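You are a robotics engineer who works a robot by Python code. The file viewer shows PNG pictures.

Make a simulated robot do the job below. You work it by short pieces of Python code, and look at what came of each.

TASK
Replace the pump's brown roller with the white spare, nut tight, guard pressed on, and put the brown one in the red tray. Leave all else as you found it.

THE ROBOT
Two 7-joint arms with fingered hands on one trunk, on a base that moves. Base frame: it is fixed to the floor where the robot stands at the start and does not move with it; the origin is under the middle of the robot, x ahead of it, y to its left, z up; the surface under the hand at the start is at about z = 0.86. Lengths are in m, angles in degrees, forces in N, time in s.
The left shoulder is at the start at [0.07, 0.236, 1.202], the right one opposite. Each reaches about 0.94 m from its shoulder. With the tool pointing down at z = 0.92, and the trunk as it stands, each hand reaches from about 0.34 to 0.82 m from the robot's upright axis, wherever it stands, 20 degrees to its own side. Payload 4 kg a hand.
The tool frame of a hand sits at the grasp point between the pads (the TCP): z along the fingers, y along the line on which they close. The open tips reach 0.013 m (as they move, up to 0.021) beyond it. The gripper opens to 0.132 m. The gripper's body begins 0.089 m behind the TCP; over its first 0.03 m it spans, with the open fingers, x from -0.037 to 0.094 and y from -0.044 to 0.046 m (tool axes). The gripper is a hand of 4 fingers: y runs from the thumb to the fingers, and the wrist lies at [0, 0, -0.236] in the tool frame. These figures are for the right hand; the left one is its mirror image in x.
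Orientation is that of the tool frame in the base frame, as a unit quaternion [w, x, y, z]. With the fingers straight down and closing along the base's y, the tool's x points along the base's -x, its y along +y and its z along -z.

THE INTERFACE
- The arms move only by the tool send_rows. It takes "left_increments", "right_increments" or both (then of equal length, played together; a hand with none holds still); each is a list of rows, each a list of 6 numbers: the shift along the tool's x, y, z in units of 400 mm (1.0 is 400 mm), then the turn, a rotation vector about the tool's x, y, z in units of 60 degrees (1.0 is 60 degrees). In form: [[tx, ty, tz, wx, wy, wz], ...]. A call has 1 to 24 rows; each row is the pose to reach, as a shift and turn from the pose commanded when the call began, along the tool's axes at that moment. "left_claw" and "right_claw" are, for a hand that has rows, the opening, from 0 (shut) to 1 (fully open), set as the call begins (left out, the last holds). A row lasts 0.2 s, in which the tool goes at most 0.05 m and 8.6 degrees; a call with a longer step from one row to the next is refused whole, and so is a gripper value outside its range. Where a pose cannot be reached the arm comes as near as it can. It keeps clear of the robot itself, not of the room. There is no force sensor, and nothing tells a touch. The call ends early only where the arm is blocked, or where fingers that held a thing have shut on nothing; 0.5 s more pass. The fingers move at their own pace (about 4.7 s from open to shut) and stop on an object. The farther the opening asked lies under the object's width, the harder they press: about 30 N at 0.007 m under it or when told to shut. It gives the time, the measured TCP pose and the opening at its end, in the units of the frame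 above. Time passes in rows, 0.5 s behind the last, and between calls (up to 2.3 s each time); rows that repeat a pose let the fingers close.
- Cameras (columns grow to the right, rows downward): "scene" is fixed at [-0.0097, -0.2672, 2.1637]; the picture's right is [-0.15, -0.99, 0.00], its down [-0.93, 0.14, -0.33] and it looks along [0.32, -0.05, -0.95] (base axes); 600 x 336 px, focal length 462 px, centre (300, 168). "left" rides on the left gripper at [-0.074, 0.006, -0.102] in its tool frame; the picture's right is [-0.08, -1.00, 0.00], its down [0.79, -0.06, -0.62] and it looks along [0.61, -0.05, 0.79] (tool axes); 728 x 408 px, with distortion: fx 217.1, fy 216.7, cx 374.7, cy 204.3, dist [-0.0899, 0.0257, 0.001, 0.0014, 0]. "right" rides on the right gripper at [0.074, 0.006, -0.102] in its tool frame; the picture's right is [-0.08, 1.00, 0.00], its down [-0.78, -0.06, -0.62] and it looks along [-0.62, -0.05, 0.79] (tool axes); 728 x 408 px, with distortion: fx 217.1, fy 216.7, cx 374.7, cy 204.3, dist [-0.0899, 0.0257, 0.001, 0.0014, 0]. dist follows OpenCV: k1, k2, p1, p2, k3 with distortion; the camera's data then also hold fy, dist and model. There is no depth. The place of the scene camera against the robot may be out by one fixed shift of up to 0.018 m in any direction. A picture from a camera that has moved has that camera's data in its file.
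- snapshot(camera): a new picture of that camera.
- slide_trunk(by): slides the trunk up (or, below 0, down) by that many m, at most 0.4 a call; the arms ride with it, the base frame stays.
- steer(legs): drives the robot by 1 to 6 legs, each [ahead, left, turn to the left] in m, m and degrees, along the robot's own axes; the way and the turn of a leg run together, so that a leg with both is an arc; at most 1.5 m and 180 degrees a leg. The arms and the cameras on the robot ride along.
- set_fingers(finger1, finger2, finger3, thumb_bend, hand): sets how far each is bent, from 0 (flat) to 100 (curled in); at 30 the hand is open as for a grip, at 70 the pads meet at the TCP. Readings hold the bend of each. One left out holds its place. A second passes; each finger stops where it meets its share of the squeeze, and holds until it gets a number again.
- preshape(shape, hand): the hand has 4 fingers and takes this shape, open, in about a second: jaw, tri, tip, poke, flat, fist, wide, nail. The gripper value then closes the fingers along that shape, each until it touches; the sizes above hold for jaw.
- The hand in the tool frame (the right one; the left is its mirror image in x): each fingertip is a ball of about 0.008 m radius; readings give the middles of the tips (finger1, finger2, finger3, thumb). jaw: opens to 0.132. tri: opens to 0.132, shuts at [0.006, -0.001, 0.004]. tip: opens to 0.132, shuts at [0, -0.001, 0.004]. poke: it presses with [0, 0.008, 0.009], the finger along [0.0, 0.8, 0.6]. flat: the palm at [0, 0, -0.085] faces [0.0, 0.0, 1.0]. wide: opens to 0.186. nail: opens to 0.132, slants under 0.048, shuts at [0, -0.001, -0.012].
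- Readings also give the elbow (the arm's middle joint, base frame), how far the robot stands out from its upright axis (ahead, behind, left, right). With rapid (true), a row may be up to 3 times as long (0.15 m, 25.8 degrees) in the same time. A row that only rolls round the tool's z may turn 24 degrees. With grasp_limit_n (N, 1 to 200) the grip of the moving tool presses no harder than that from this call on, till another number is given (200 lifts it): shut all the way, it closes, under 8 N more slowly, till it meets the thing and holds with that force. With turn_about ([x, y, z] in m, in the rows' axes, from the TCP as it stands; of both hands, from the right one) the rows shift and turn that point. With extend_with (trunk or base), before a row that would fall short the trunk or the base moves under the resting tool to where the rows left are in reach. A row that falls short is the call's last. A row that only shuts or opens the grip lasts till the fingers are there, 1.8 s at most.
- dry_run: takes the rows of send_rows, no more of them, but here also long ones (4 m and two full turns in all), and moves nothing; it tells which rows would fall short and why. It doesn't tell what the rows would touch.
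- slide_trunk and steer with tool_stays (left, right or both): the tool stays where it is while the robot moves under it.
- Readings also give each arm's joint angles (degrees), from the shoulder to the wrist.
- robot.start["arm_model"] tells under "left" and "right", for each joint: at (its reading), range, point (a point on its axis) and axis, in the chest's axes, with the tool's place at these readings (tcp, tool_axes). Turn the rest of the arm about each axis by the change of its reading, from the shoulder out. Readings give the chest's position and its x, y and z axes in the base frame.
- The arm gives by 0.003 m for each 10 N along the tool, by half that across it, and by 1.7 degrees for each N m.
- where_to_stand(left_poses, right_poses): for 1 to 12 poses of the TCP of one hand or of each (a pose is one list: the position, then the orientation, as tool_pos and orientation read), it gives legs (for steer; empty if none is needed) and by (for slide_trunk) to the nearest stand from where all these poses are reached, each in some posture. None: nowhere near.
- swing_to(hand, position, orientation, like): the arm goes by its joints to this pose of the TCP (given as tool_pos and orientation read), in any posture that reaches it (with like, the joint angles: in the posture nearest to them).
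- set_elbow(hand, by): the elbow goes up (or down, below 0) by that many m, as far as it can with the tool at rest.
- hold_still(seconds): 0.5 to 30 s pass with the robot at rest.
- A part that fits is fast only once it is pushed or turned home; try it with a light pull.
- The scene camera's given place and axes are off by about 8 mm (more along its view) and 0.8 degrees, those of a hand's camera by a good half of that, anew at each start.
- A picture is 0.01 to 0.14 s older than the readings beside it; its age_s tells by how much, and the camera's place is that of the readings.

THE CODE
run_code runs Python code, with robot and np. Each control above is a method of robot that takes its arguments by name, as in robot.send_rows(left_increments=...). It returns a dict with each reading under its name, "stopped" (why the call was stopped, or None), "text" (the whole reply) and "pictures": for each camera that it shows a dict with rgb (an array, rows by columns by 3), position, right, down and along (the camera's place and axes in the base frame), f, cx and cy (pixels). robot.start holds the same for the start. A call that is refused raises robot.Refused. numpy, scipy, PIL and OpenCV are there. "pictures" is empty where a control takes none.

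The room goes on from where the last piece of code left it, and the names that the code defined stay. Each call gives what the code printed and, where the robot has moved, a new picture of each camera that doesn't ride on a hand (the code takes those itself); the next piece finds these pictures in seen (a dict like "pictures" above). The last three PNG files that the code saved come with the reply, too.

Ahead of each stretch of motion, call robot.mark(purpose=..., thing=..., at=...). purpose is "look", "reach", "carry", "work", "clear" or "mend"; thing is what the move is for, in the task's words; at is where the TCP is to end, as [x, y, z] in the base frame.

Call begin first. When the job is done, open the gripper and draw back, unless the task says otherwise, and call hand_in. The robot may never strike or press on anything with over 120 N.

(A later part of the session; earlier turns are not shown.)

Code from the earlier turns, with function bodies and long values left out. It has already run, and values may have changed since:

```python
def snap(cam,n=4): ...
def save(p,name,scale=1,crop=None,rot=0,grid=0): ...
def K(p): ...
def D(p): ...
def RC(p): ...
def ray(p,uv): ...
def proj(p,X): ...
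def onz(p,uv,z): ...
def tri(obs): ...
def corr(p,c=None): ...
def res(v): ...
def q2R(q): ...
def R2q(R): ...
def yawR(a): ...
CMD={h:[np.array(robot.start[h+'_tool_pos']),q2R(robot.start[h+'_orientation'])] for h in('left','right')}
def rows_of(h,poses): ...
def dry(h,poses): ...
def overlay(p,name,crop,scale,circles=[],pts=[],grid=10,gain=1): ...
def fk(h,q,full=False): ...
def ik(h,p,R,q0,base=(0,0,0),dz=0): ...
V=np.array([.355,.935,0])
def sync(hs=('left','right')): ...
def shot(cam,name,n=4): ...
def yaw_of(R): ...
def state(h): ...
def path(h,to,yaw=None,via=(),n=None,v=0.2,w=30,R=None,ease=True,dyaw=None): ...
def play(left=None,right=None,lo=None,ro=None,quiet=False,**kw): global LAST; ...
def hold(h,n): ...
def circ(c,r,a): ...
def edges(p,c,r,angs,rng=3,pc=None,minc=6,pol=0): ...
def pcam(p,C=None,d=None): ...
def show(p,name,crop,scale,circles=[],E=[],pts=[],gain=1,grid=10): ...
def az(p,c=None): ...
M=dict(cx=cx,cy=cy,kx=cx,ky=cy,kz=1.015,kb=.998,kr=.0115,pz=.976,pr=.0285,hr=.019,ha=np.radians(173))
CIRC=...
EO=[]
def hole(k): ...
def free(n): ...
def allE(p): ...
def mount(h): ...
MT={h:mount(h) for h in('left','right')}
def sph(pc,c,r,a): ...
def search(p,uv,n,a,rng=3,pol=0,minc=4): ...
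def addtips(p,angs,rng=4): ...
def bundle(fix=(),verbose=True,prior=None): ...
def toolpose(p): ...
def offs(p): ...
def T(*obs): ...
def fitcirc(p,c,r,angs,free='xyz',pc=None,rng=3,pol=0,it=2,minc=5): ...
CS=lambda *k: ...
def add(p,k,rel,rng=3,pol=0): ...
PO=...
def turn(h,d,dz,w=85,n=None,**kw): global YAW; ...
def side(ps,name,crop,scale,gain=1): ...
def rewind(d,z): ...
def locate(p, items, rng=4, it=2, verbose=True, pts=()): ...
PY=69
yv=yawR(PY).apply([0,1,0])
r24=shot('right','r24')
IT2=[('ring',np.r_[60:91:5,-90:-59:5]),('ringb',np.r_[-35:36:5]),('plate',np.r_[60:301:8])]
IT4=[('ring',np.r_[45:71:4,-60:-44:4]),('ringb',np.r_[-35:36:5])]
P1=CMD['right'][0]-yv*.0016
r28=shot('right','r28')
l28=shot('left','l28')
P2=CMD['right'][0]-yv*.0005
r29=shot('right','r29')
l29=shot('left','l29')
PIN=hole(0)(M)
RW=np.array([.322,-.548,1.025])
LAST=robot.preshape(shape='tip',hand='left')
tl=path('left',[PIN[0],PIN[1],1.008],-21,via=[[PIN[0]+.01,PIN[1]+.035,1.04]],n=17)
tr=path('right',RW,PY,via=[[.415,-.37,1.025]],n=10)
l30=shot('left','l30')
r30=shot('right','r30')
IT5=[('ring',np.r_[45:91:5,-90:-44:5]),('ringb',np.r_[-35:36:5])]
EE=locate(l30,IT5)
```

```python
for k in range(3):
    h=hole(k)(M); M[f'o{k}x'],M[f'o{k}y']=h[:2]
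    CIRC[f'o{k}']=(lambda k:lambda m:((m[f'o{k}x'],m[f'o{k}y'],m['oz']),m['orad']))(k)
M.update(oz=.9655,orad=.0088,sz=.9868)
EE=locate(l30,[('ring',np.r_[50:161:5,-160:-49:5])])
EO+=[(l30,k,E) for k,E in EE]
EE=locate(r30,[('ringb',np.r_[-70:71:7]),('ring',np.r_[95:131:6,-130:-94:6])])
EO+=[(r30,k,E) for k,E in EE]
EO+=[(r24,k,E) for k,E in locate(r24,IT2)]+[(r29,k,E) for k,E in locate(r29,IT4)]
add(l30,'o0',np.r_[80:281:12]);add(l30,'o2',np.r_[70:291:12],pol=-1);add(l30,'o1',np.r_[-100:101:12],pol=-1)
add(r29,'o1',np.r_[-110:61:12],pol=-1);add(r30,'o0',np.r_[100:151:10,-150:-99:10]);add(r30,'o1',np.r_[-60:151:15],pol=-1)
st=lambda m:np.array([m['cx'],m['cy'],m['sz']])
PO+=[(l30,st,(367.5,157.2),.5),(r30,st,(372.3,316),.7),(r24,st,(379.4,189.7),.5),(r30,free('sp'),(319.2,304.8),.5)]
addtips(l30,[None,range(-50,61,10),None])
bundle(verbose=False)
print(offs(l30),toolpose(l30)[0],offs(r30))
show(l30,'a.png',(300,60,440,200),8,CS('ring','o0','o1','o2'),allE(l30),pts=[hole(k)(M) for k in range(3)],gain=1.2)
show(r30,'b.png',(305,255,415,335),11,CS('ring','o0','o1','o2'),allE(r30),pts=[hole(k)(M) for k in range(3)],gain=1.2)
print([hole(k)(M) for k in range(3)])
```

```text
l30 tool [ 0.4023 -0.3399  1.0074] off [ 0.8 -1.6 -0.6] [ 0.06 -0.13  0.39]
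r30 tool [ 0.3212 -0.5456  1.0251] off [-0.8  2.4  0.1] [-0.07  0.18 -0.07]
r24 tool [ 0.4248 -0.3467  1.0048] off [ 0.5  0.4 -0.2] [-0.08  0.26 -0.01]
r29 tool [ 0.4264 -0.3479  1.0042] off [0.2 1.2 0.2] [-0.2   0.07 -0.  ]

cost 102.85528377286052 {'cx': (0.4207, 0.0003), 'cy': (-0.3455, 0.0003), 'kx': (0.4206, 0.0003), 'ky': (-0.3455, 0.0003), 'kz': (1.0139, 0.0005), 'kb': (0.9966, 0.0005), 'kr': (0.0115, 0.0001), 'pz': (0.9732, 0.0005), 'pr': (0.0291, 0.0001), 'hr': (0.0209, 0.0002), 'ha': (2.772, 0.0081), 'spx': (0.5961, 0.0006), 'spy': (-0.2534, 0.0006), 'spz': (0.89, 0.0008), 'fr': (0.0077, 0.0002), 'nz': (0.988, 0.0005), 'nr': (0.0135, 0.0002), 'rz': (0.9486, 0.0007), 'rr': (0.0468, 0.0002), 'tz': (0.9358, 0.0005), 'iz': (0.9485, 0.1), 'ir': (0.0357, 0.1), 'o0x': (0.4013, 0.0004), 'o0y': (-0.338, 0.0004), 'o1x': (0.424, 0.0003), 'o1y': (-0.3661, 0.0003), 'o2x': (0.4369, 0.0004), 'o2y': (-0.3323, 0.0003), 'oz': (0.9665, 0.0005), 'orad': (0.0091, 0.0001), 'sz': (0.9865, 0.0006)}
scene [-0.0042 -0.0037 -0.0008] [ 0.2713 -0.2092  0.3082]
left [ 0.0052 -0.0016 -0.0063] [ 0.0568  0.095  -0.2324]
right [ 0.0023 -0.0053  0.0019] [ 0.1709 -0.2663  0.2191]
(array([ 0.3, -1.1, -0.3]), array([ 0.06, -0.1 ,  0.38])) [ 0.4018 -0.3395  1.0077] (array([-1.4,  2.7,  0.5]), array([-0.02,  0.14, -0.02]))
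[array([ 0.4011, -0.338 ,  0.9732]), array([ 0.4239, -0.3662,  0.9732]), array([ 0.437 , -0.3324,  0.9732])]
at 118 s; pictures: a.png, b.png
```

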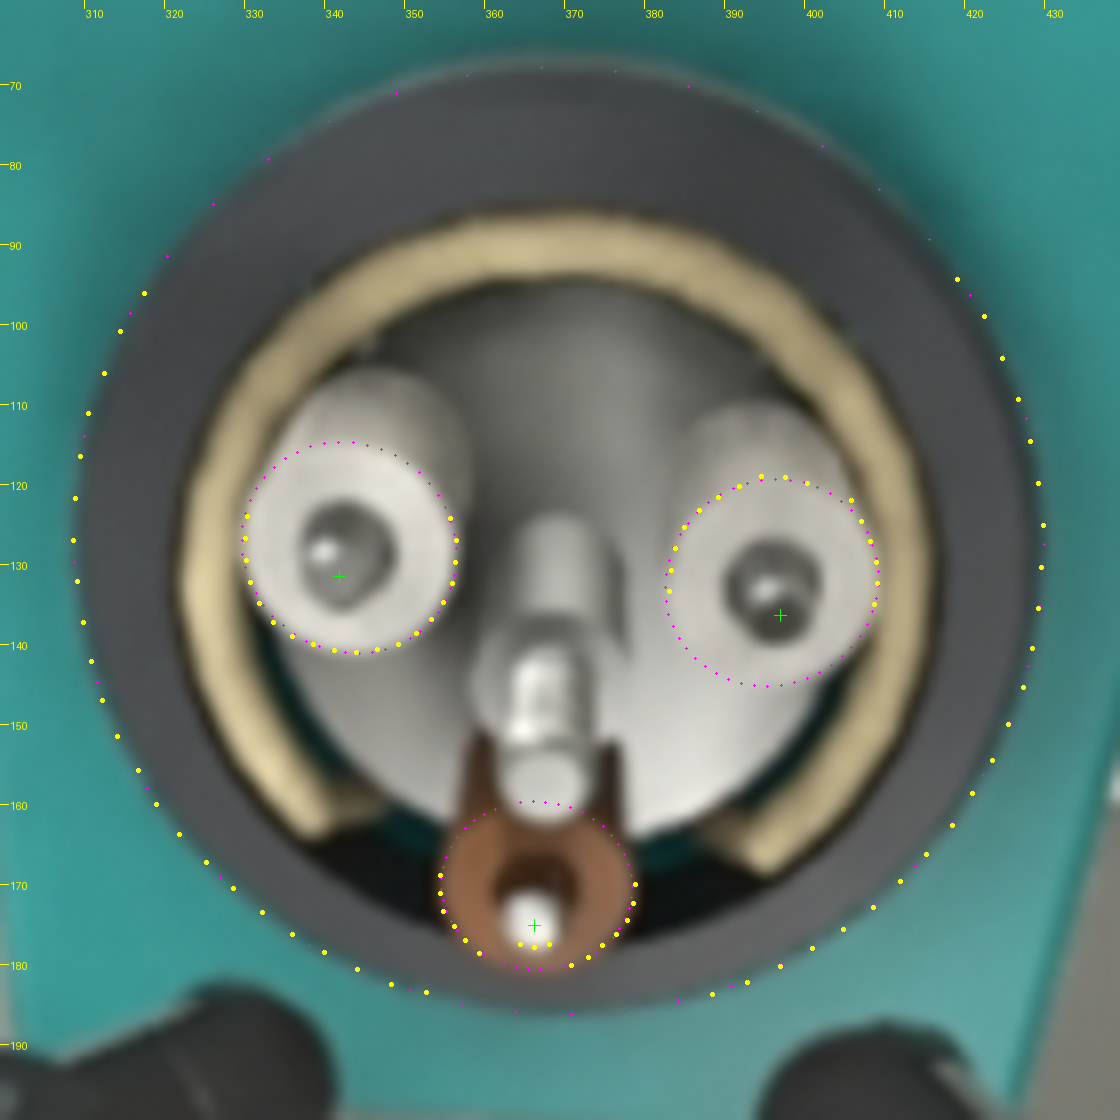

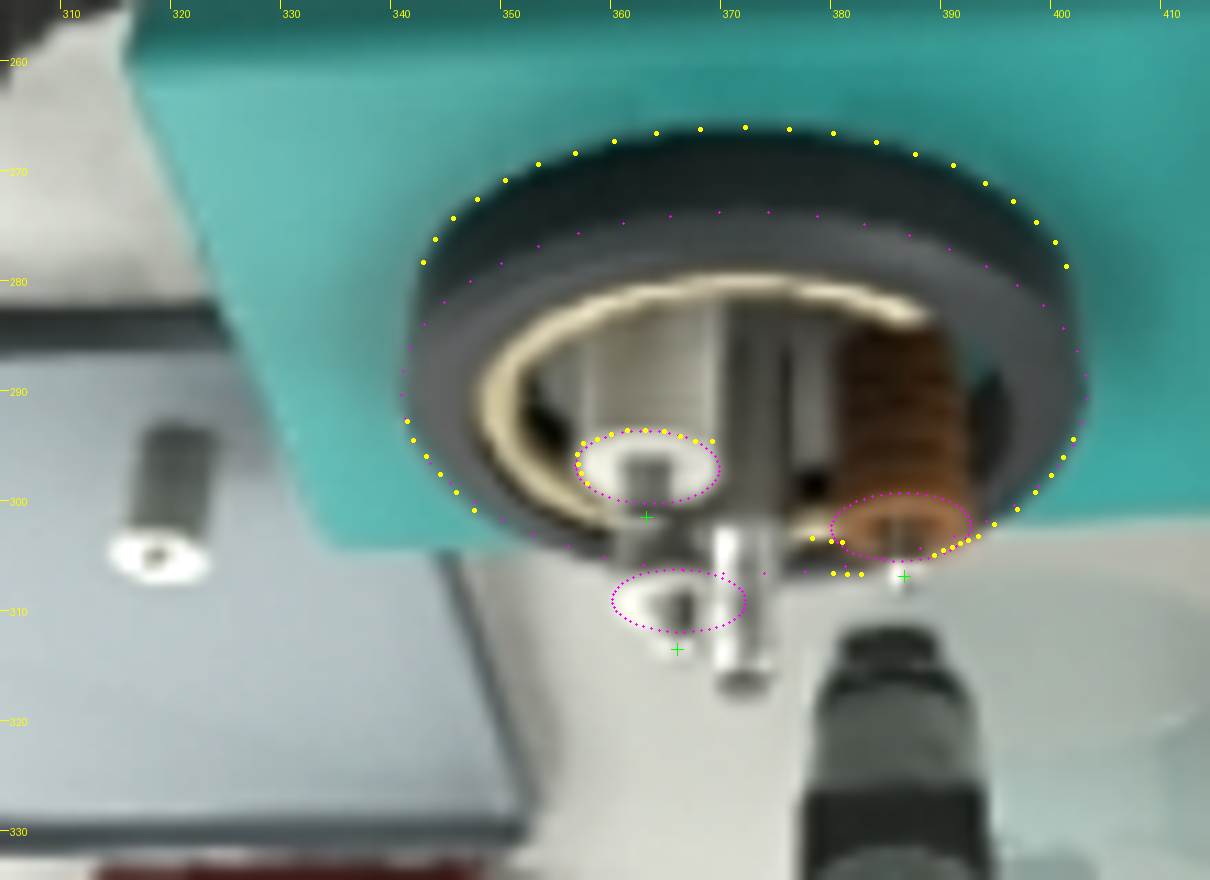

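```python
cx,cy=M['cx'],M['cy']; PIN=hole(0)(M)
CMD['left']=list(toolpose(l30))
BG=np.array([M['o0x'],M['o0y'],.9656])
play(left=path('left',BG,-21,via=[BG+[0,0,.02]],n=5))
l31=shot('left','l31');r31=shot('right','r31')
IT6=[('ring',np.r_[50:101:5,-100:-49:5]),('o1',np.r_[0:360:15]),('o2',np.r_[0:360:15])]
EE=locate(l31,IT6)
show(l31,'a.png',(280,70,460,240),6,CS('ring','o0','o1','o2'),[e for k,E in EE for e in E],gain=1.2)
show(r31,'b.png',(335,255,425,335),11,[],gain=1.2)
```

```text
t=119.2 left pos [ 0.4008 -0.3378  0.9652] yaw -21.1 err mm [-0.5  0.2 -0.4] rot [ 0.23 -0.04 -0.09] open 0.0319 stop None
   q [125.4, -6.9, -120.4, 91.3, -54.1, 34.2, -81.6] tips [[-0.023, 0.0976, -0.0075], [0.0003, 0.0236, 0.0045], [0.0225, 0.0976, -0.0086], [0.0004, -0.0266, 0.0032]] chest [-0.0209, -0.0958, 1.2014]
l31 tool [ 0.4012 -0.338   0.9651] off [-0.2 -0.  -0.5] [ 0.23 -0.02 -0.16]
at 119 s; pictures: scene, a.png, b.png
```

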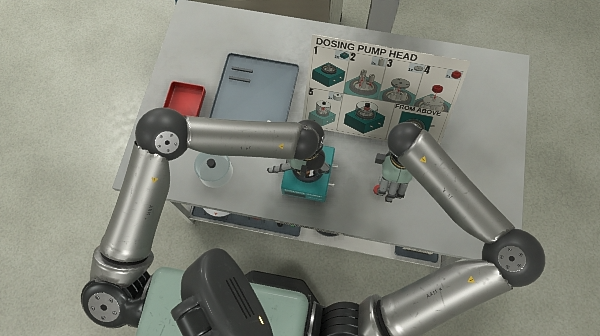

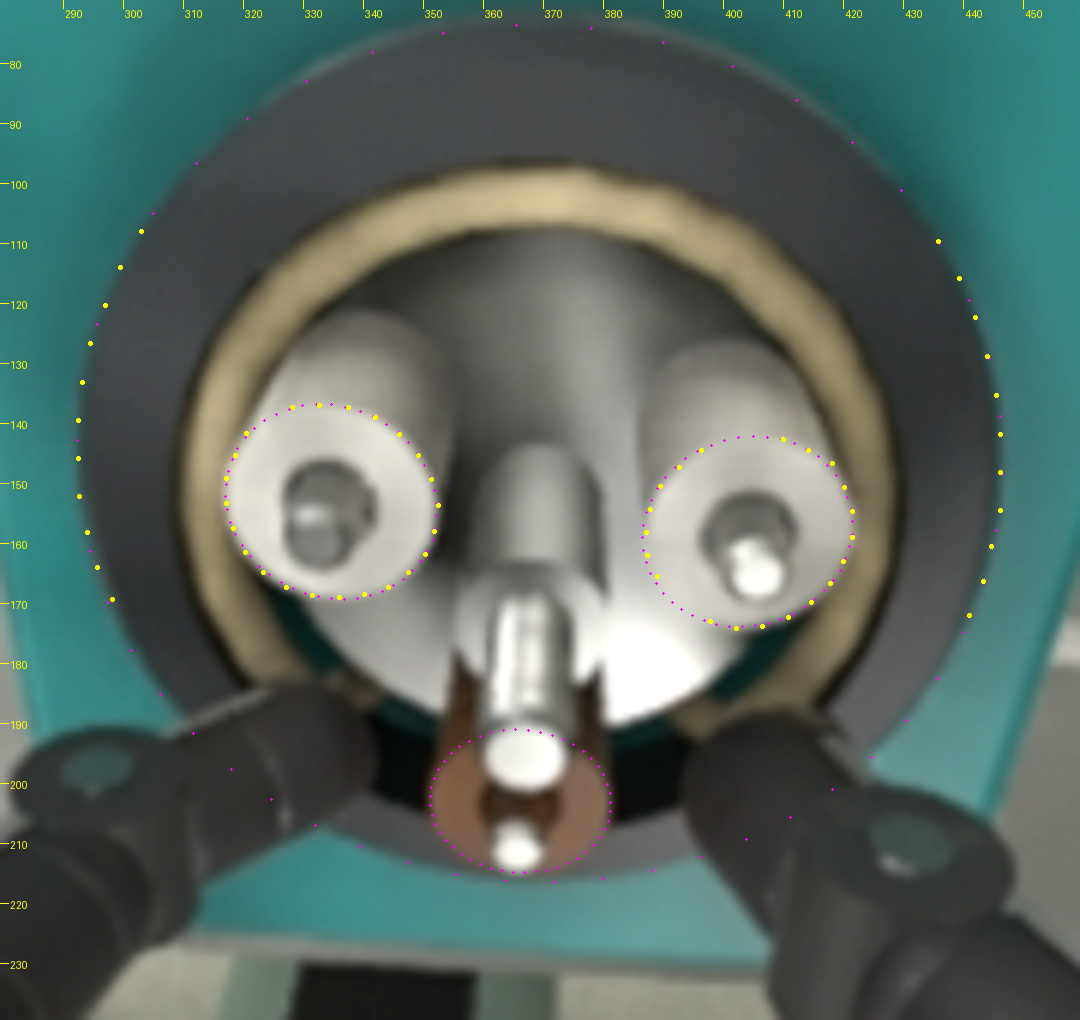

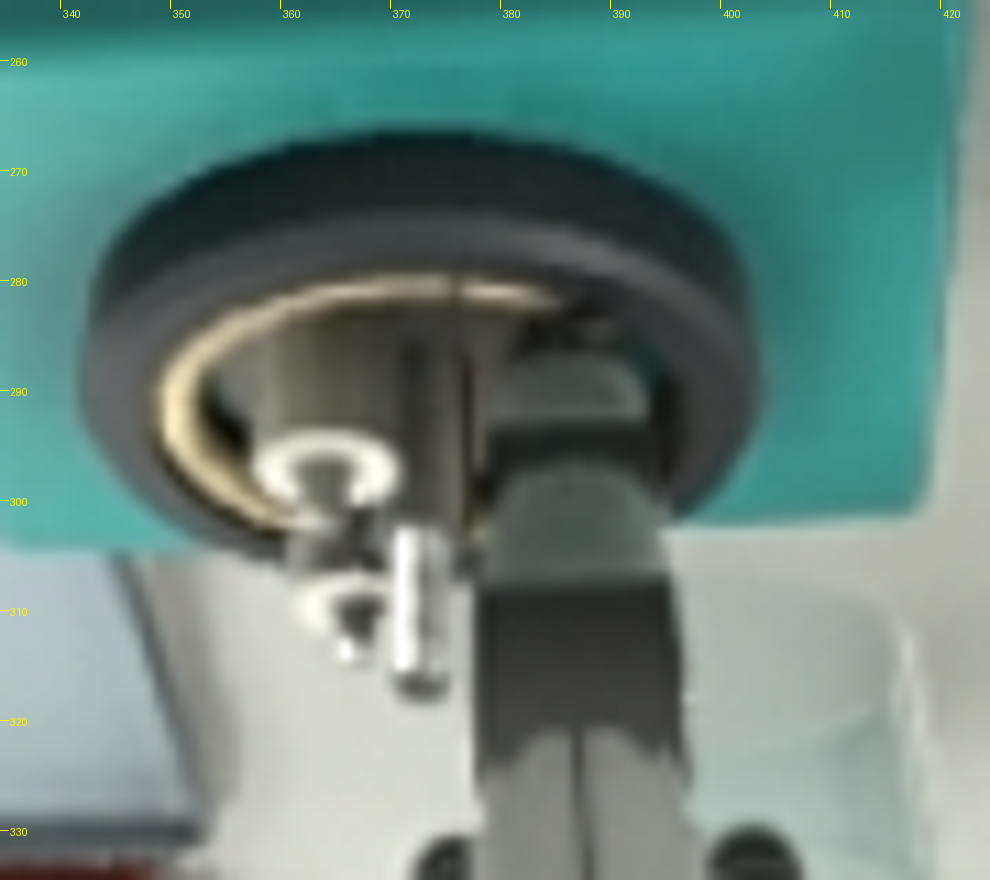

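```python
play(left=hold('left',1),lo=0.0,grasp_limit_n=10)
l32=shot('left','l32');locate(l32,IT6)
RED=np.array([0.722,-0.008,0.89])
robot.mark(purpose='carry',thing="the brown roller",at=list(RED))
assert .010<LAST['left_opening']<.02
play(left=path('left',BG+[0,0,.056],-21,n=9));state('right')
l33=shot('left','l33');r33=shot('right','r33');locate(l33,IT6)
side([l32,l33],'a.png',(310,110,430,240),7,1.3)
show(r33,'b.png',(335,255,425,365),9,[],gain=1.2)
```

```text
t=120.9 left pos [ 0.4011 -0.3375  0.9655] yaw -21.1 err mm [-0.2  0.5 -0.1] rot [ 0.2  -0.15 -0.09] open 0.0136 stop None
   q [125.4, -6.9, -120.4, 91.3, -54.1, 34.2, -81.6] tips [[-0.0232, 0.0914, -0.0036], [-0.0001, 0.0133, 0.0046], [0.023, 0.0912, -0.0039], [0.0003, -0.0169, 0.0028]] chest [-0.0209, -0.0956, 1.2014]
l32 tool [ 0.4015 -0.3377  0.9655] off [ 0.2  0.3 -0.1] [ 0.28 -0.04 -0.18]
t=123.1 left pos [ 0.4008 -0.3365  1.0215] yaw -21.1 err mm [-0.5  1.5 -0.1] rot [ 0.09 -0.13 -0.09] open 0.012 stop None
   q [131.7, -6.1, -118.9, 90.5, -55.5, 40.9, -82.7] tips [[-0.0233, 0.0841, 0.0011], [-0.0003, 0.0139, 0.0063], [0.0225, 0.0839, 0.0014], [0.0005, -0.0173, 0.0039]] chest [-0.0211, -0.0957, 1.2016]
t=123.1 right pos [ 0.323  -0.546   1.0239] yaw 69.2 err mm [ 1.   2.  -1.1] rot [0.03 0.16 0.22] open 0.0497 stop None
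   q [136.7, 49.7, -127.8, 112.4, -79.6, 26.1, -33.8] tips [[0.0229, 0.0317, 0.0067], [-0.0002, 0.0538, 0.0054], [-0.0225, 0.0346, 0.0076], [0.0, -0.0284, 0.0043]] chest [-0.0211, -0.0957, 1.2016]
l33 tool [ 0.4008 -0.3372  1.0215] off [-0.5  0.8 -0.1] [ 0.11 -0.06 -0.12]
at 123 s; pictures: scene, a.png, b.png
```

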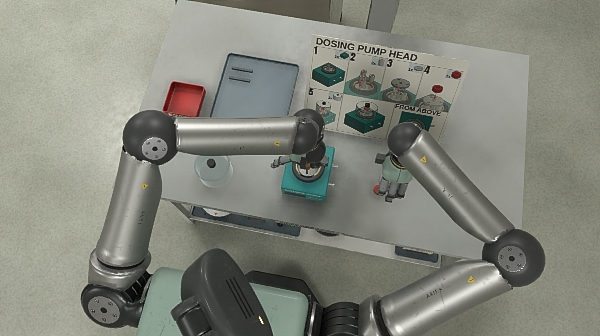

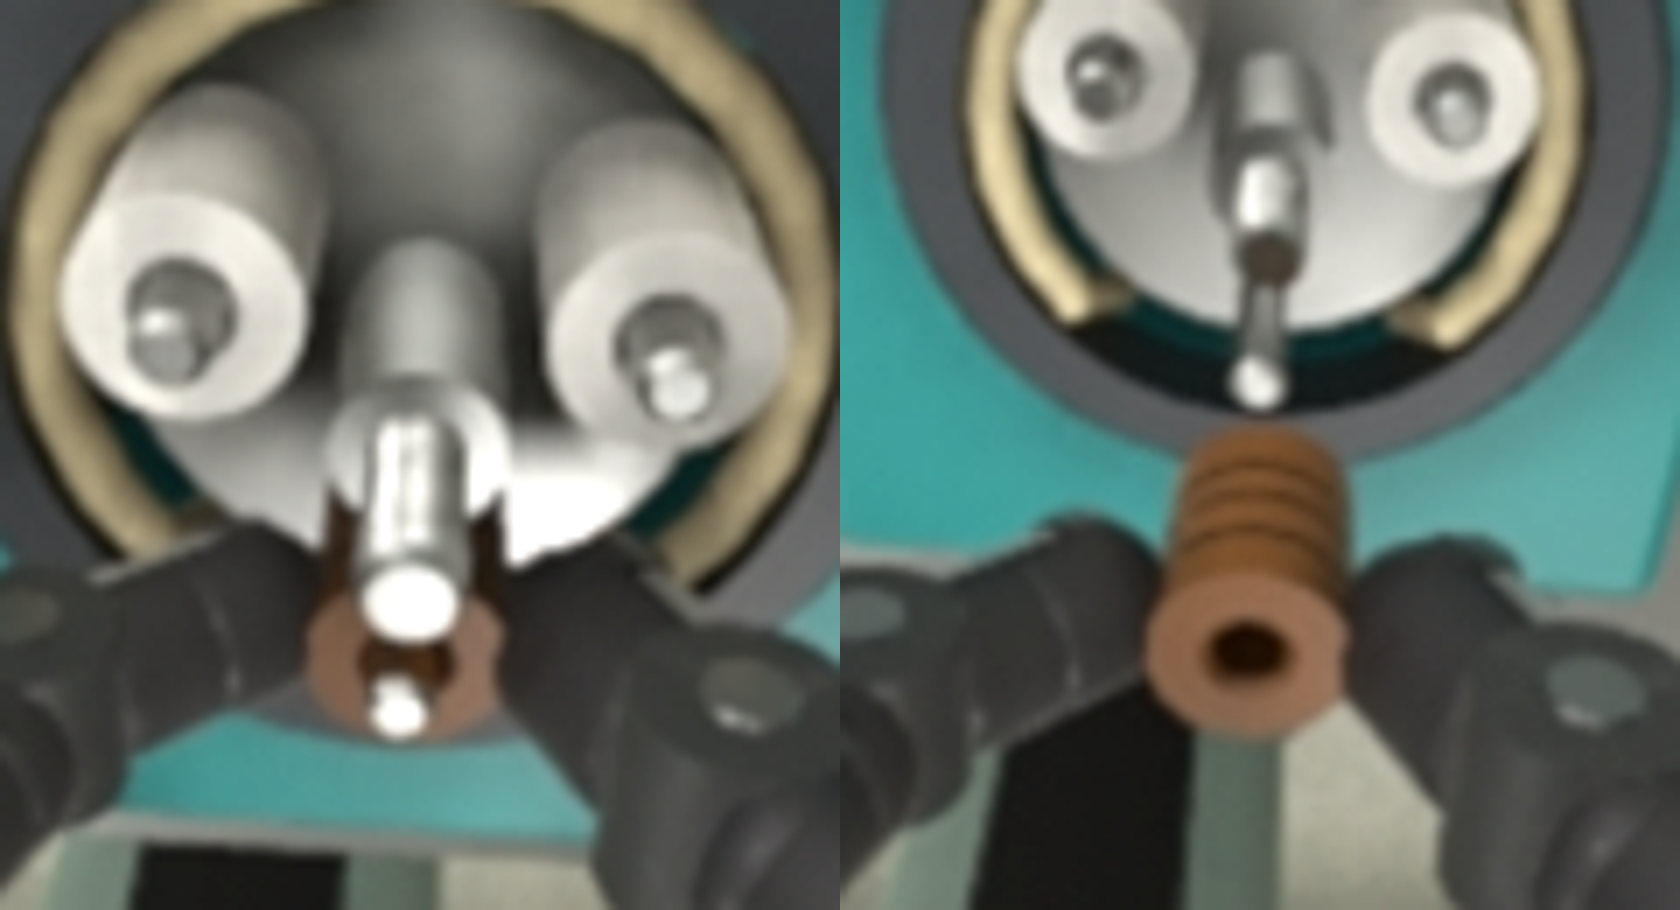

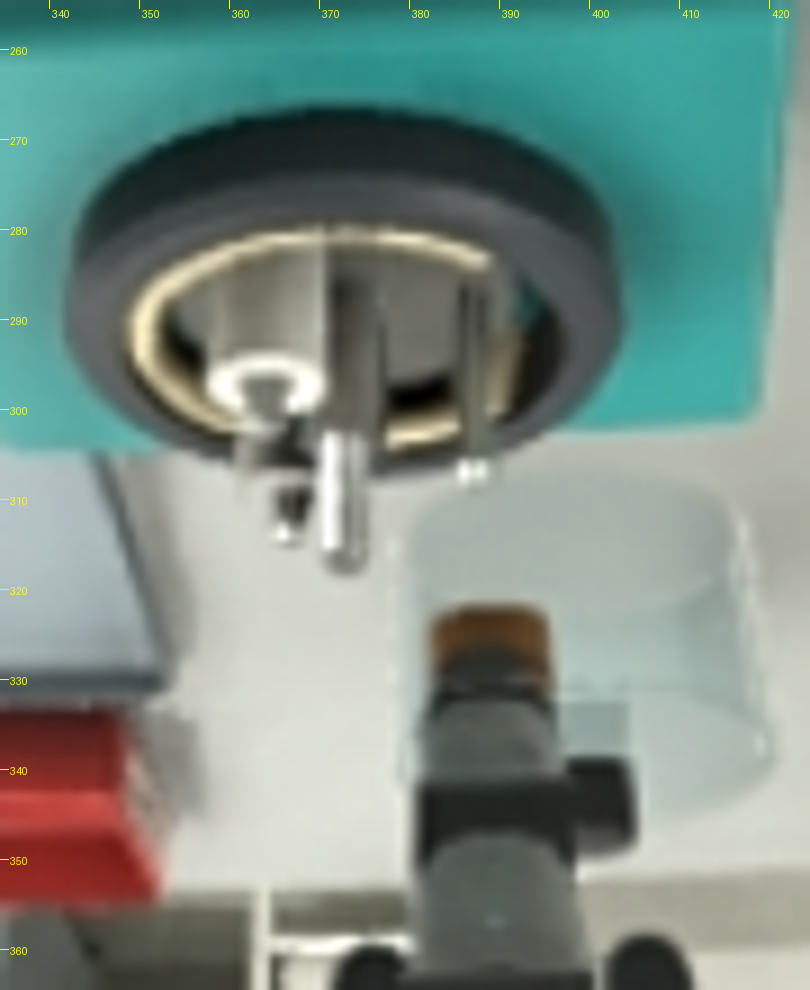

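```python
s2=shot('scene','s2')
save(s2,'a.png',14,(150,70,220,130),grid=10); save(r30,'b.png',16,(300,325,365,365),grid=10)
mtl=corr(MT['left']); mtr=corr(MT['right'])
fitcirc(l33,[0,0,0],.0091,range(0,360,10),'xyz',mtl)
fitcirc(l33,[0,0,0.026],.0091,range(120,241,10),'yz',mtl)
```

```text
l33 circle [ 0.001  -0.0009  0.0002  0.0091] n 36 mad 0.2
l33 circle [0.     0.001  0.0283 0.0091] n 10 mad 0.42
at 123 s; pictures: a.png, b.png
```

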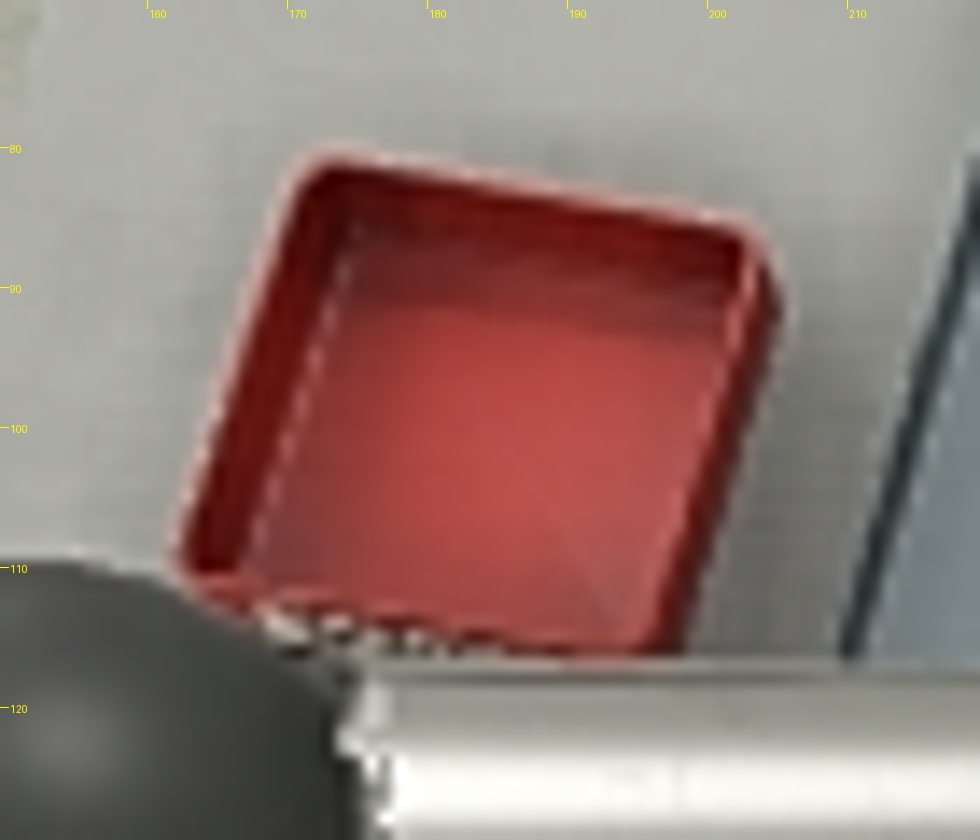

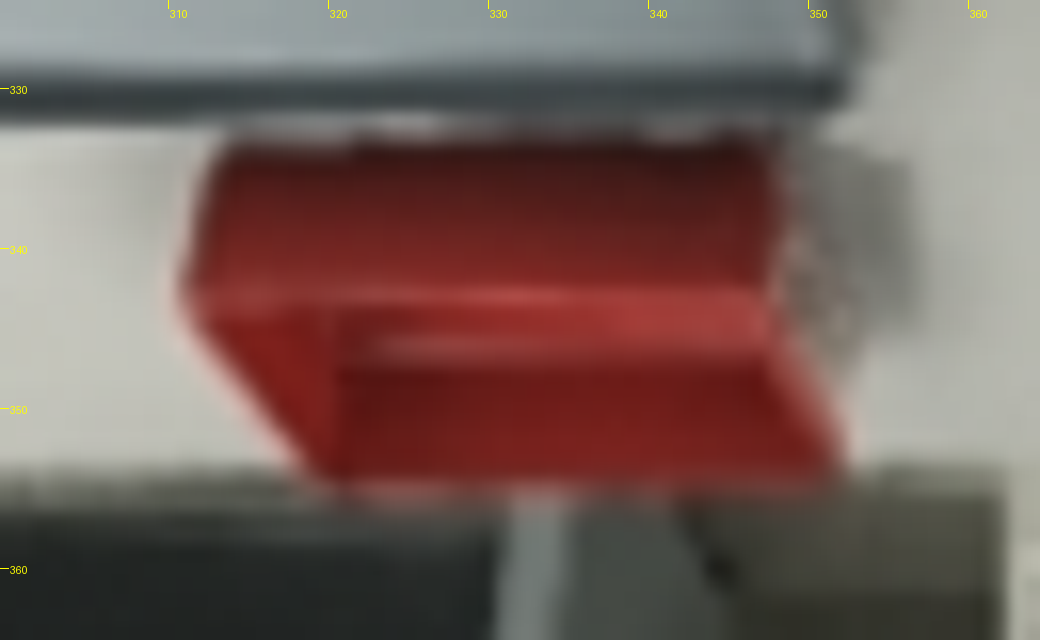

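```python
c1=T((s2,(171.3,79.5)),(r30,(318.5,355.3)));c2=T((s2,(204.5,85.3)),(r30,(309.8,342.7)));c3=T((s2,(161,111)),(r30,(353.7,355)))
mid=(c2+c3)/2; print(mid,np.linalg.norm(c1-c2),np.linalg.norm(c1-c3))
RED=np.r_[(mid-V*.005)[:2],.892]
assert abs(mid[2]-.89)<.01
robot.mark(purpose='carry',thing="the brown roller",at=list(RED))
t=path('left',RED+[0,0,.045],-21,via=[[.52,-.28,1.03],RED+[-.02,-.03,.11]],n=13)
print(dry('left',t+[(RED,yawR(-21))]))
play(left=t)
l34=shot('left','l34');r34=shot('right','r34')
show(l34,'a.png',(150,20,600,300),3,[],pts=[c1,c2,c3,c2+c3-c1,np.r_[RED[:2],.864]],grid=20,gain=1.2)
save(r34,'b.png',12,(290,310,380,375),grid=10)
```

```text
[0.7948 0.0262 0.8903] [array([ 0.4, -1.1]), array([ 1.2, -0.4])]
[ 0.7561 -0.0744  0.8896] [array([ 0.2, -0.6]), array([ 0.6, -0.2])]
[0.6875 0.0651 0.8915] [array([ 0.2, -0.7]), array([ 0.6, -0.3])]
[ 0.7218 -0.0046  0.8905] 0.10774968791441085 0.11417146465892282
every row is in reach
left fingertips at the last pose, as now bent (base frame): [[0.773, 0.061, 0.89], [0.726, 0.004, 0.885], [0.73, 0.077, 0.89], [0.715, -0.025, 0.887]]
Traceback (most recent call last):
  File "code44", line 9, in <module>
    play(left=t)
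    ~~~~^^^^^^^^
  File "code10", line 35, in play
    LAST=robot.send_rows(**a)
Refused: row 4 steps farther than a row can; nothing moved
at 123 s; pictures: scene
```

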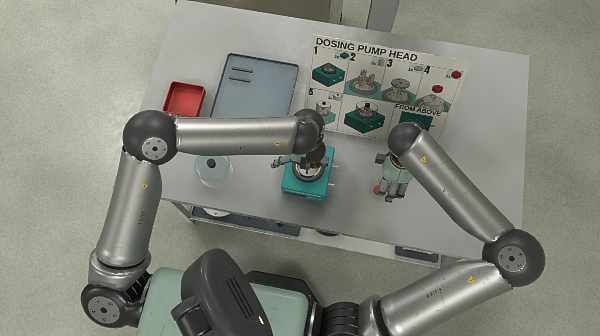

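```python
t=path('left',RED+[0,0,.045],-21,via=[[.51,-.25,1.03],RED+[-.02,-.03,.11]],n=15)
play(left=t)
l34=shot('left','l34');r34=shot('right','r34')
show(l34,'a.png',(150,20,600,300),3,[],pts=[c1,c2,c3,c2+c3-c1,np.r_[RED[:2],.864]],grid=20,gain=1.2)
save(r34,'b.png',12,(290,310,380,375),grid=10)
v,E=fitcirc(l34,[0.0003,0,0],.0091,range(0,360,10),'yz',mtl)
```

```text
t=126.6 left pos [ 0.7215 -0.0086  0.936 ] yaw -21.1 err mm [ 1.5  0.7 -1. ] rot [ 0.23 -0.04 -0.09] open 0.0122 stop None
   q [113.4, 24.5, -138.7, 60.0, -66.1, 36.9, -147.0] tips [[-0.0233, 0.0841, 0.0011], [-0.0003, 0.0139, 0.0063], [0.0225, 0.0839, 0.0014], [0.0, -0.0166, 0.0035]] chest [-0.0204, -0.0942, 1.2016]
l34 circle [ 0.0003 -0.0008 -0.0008  0.0091] n 31 mad 0.18
at 127 s; pictures: scene, a.png, b.png
```

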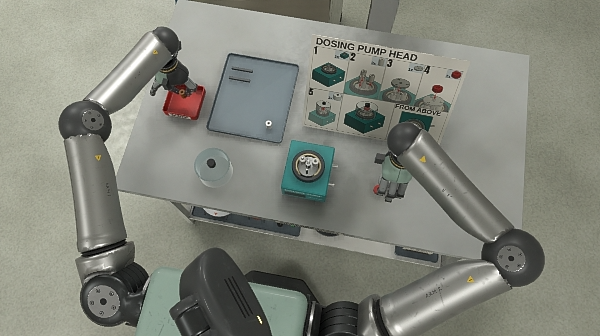

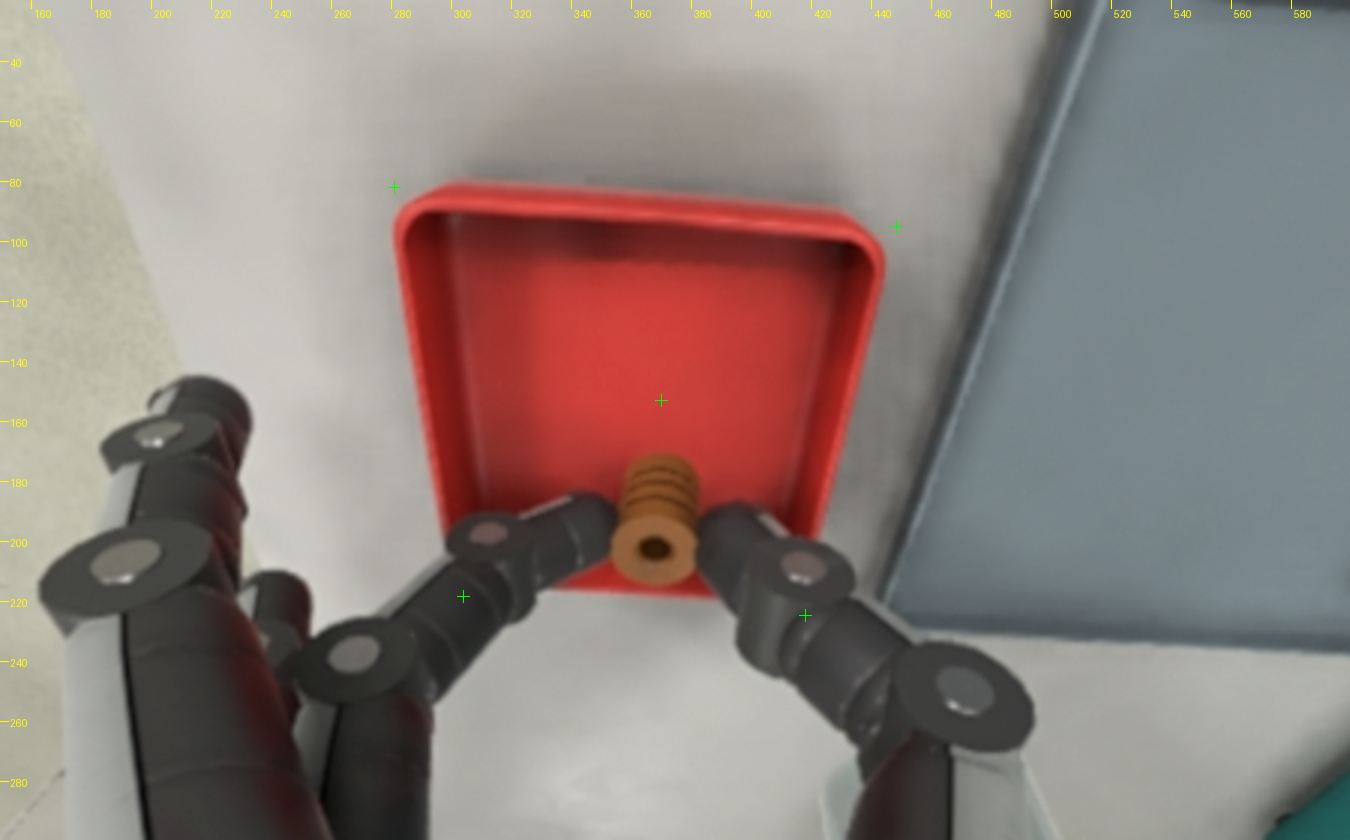

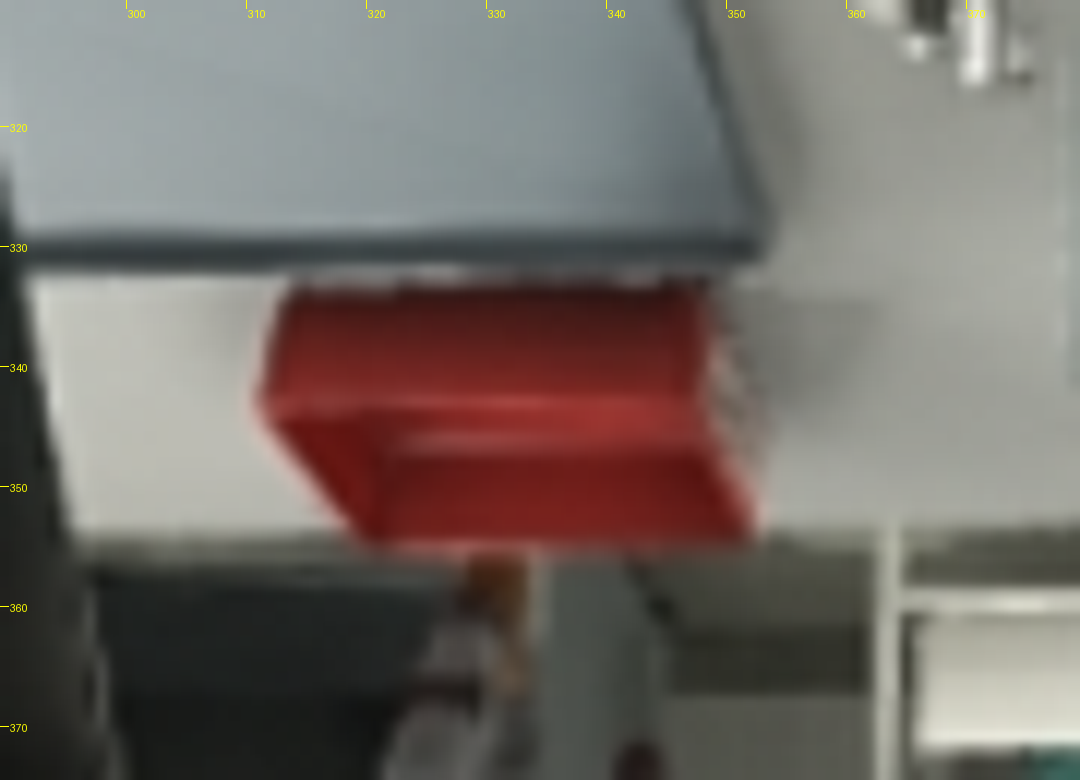

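```python
RED[2]=.8905
play(left=path('left',RED+V*.001,-21,n=5))
l35=shot('left','l35')
v,E=fitcirc(l35,[0.0003,0,0],.0091,range(0,360,10),'yz',mtl)
robot.mark(purpose='clear',thing="the brown roller",at=list(RED))
play(left=hold('left',1),lo=0.032)
l36=shot('left','l36')
v,E=fitcirc(l36,[0.0003,0,0],.0091,range(0,360,10),'yz',mtl)
side([l35,l36],'a.png',(290,130,440,250),5,1.3)
assert LAST['left_opening']>.027
SP=np.array([M['spx'],M['spy'],M['spz']])
robot.mark(purpose='reach',thing="the white spare roller",at=list(SP-[0,0,.0015]))
t=path('left',SP+[0,0,.04],-21,via=[RED+[0,0,.075],SP+[.01,.02,.08]],n=12)
print(dry('left',t))
play(left=t)
l37=shot('left','l37');r37=shot('right','r37')
v,E=fitcirc(l37,SP,.0091,range(0,360,10),'xy',pol=-1,rng=5)
show(l37,'b.png',(290,120,440,240),7,[(v[:3],v[3])],E)
print(offs(l37))
save(r37,'c.png',12,(290,280,370,350),grid=10)
```

```text
t=128.1 left pos [ 0.7219 -0.008   0.8907] yaw -21.1 err mm [1.5 0.4 0.2] rot [ 0.09 -0.13 -0.09] open 0.0122 stop None
   q [107.0, 26.1, -133.4, 58.3, -66.4, 31.1, -148.3] tips [[-0.0233, 0.0841, 0.0011], [-0.0003, 0.0139, 0.0063], [0.0225, 0.0839, 0.0014], [0.0, -0.0166, 0.0035]] chest [-0.0204, -0.0943, 1.2013]
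l35 circle [ 0.0003 -0.0008 -0.0008  0.0091] n 36 mad 0.2
t=130.1 left pos [ 0.7222 -0.0085  0.8883] yaw -21.1 err mm [ 1.8 -0.1 -2.2] rot [ 0.09 -0.13 -0.09] open 0.0314 stop None
   q [107.0, 26.1, -133.3, 58.3, -66.3, 31.1, -148.3] tips [[-0.0226, 0.0998, -0.0099], [0.0007, 0.0237, 0.005], [0.0235, 0.0997, -0.0099], [0.0, -0.0248, 0.0038]] chest [-0.0204, -0.0943, 1.2013]
l36 circle [ 0.0003 -0.0004  0.      0.0091] n 36 mad 0.09
every row is in reach
left fingertips at the last pose, as now bent (base frame): [[0.654, -0.168, 0.939], [0.605, -0.231, 0.924], [0.611, -0.152, 0.939], [0.588, -0.277, 0.925]]
t=133.5 left pos [ 0.597  -0.2539  0.9273] yaw -21.1 err mm [ 0.9 -0.5 -2.7] rot [ 0.09 -0.13 -0.09] open 0.0313 stop None
   q [109.6, 3.9, -122.7, 64.5, -69.7, 30.6, -120.7] tips [[-0.0226, 0.0998, -0.0099], [0.0007, 0.0237, 0.005], [0.0235, 0.0997, -0.0099], [0.0, -0.0248, 0.0038]] chest [-0.0207, -0.0957, 1.2002]
l37 circle [ 0.5951 -0.2527  0.89    0.0091] n 36 mad 0.1
(array([-0.4, -0.3, -1. ]), array([ 0.14,  0.02, -0.14]))
at 134 s; pictures: scene, a.png, b.png, c.png
```

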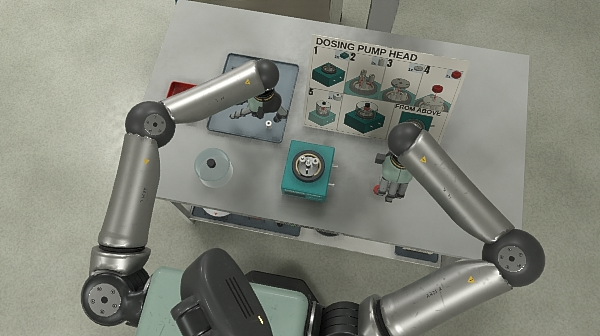

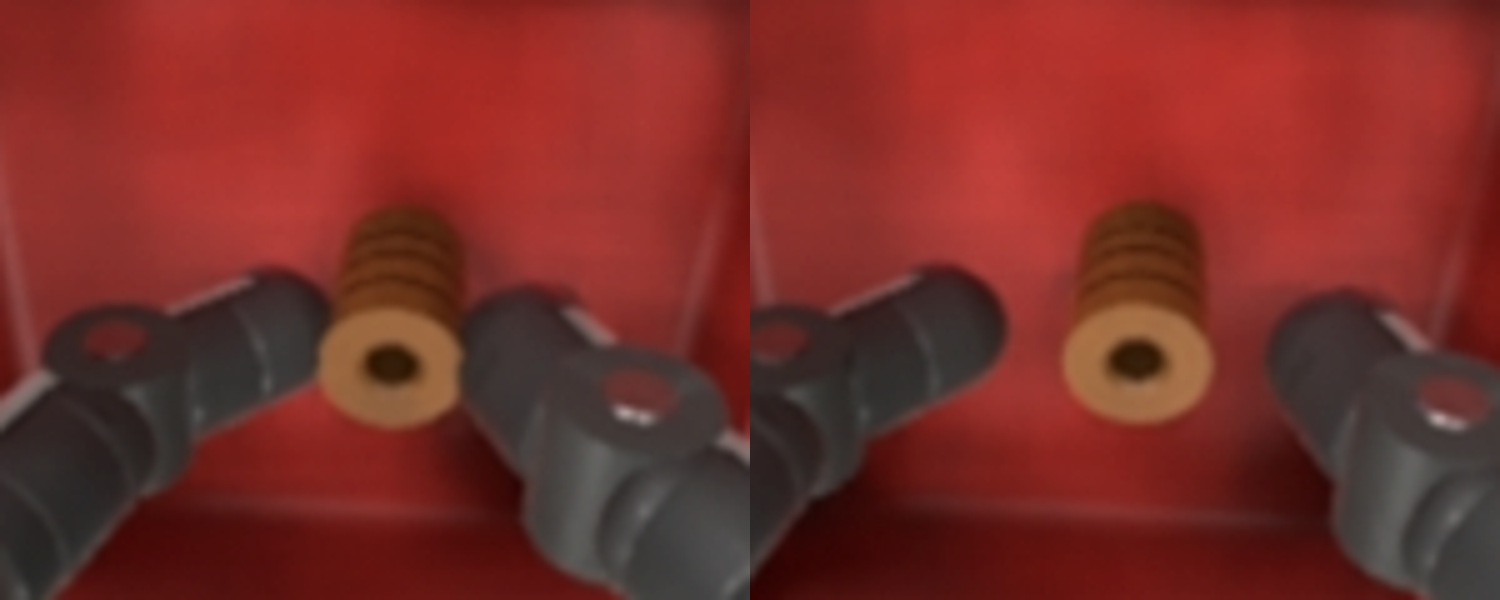

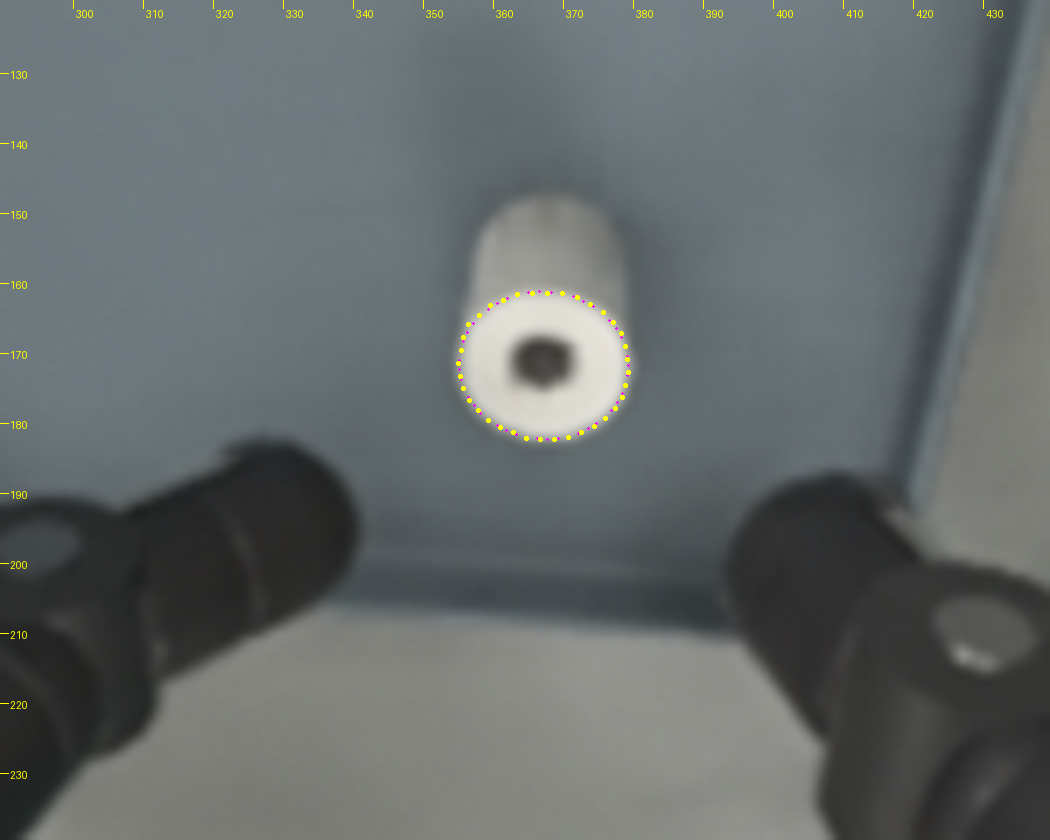

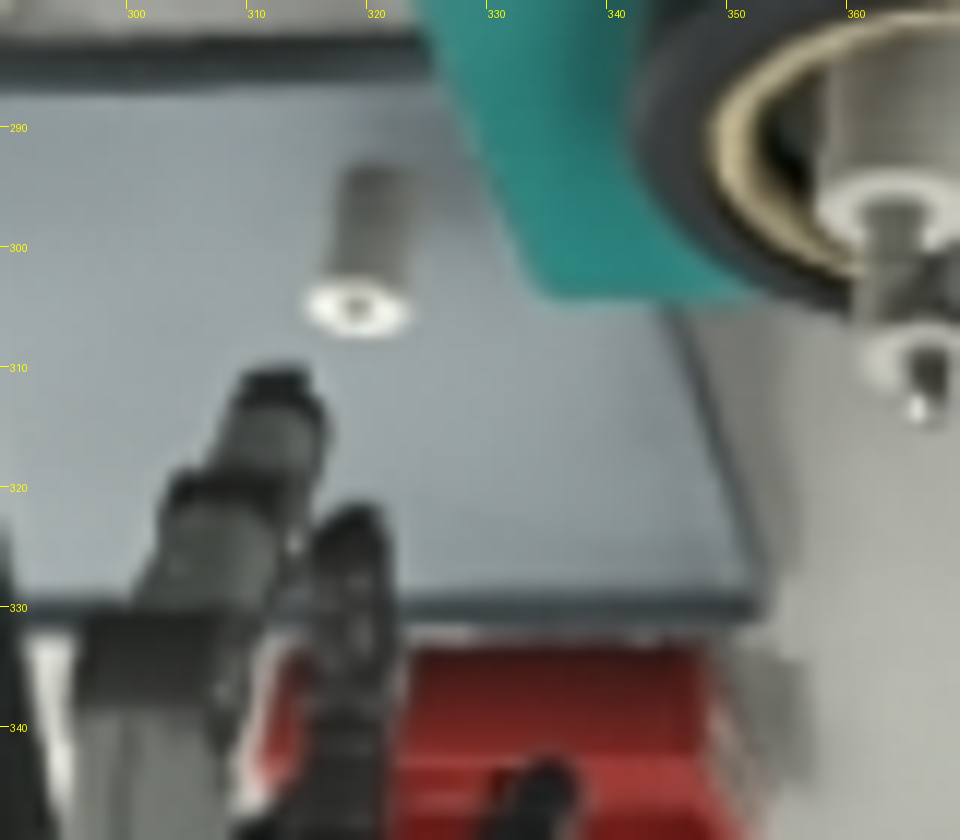

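```python
v,E=fitcirc(l37,[0,0,.039],.0091,range(0,360,10),'xy',mtl,pol=-1)
fitcirc(l37,[0,0,.039],.0091,range(0,360,10),'xyz',mtl,pol=-1)
SG=CMD['left'][0]+CMD['left'][1].apply(v[:3]-[0,-.0008,-.0015]); print(SG)
play(left=path('left',SG,-21,via=[SG+[0,0,.02]],n=5))
l38=shot('left','l38');r38=shot('right','r38')
fitcirc(l38,[0,0,0],.0091,range(0,360,10),'xyz',mtl,pol=-1)
v,E=fitcirc(l38,[0,0,-.0015],.0091,range(0,360,10),'xyr',mtl,pol=-1)
fitcirc(l38,[v[0],0,0.025],.0091,range(120,241,10),'yz',mtl,pol=-1,minc=2)
fitcirc(l31,[0,0,-.0014],.0091,np.r_[30:131:10,230:331:10],'xyr',mtl)
side([l31,l36,l38],'a.png',(325,160,410,225),7,1.3)
save(r38,'c.png',12,(290,280,370,350),grid=10)
```

```text
l37 circle [0.001  0.0006 0.039  0.0091] n 36 mad 0.1
l37 circle [0.0004 0.0006 0.0378 0.0091] n 36 mad 0.07
[ 0.5957 -0.2518  0.8895]
t=134.8 left pos [ 0.5959 -0.2521  0.8883] yaw -21.1 err mm [ 0.2 -0.3 -1.2] rot [ 0.23 -0.04 -0.09] open 0.0313 stop None
   q [105.8, 4.2, -123.4, 64.7, -67.0, 27.5, -119.7] tips [[-0.0226, 0.0998, -0.0099], [0.0007, 0.0237, 0.005], [0.0235, 0.0997, -0.0099], [0.0, -0.0248, 0.0038]] chest [-0.0206, -0.0957, 1.2002]
l38 circle [-0.0008 -0.0011 -0.002   0.0091] n 36 mad 0.06
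l38 circle [-0.0004 -0.0011 -0.0015  0.0092] n 36 mad 0.07
l38 circle [-0.0004 -0.001   0.0236  0.0091] n 13 mad 0.14
l31 circle [-0.0002  0.0002 -0.0014  0.0092] n 20 mad 0.14
at 135 s; pictures: scene, a.png, c.png
```

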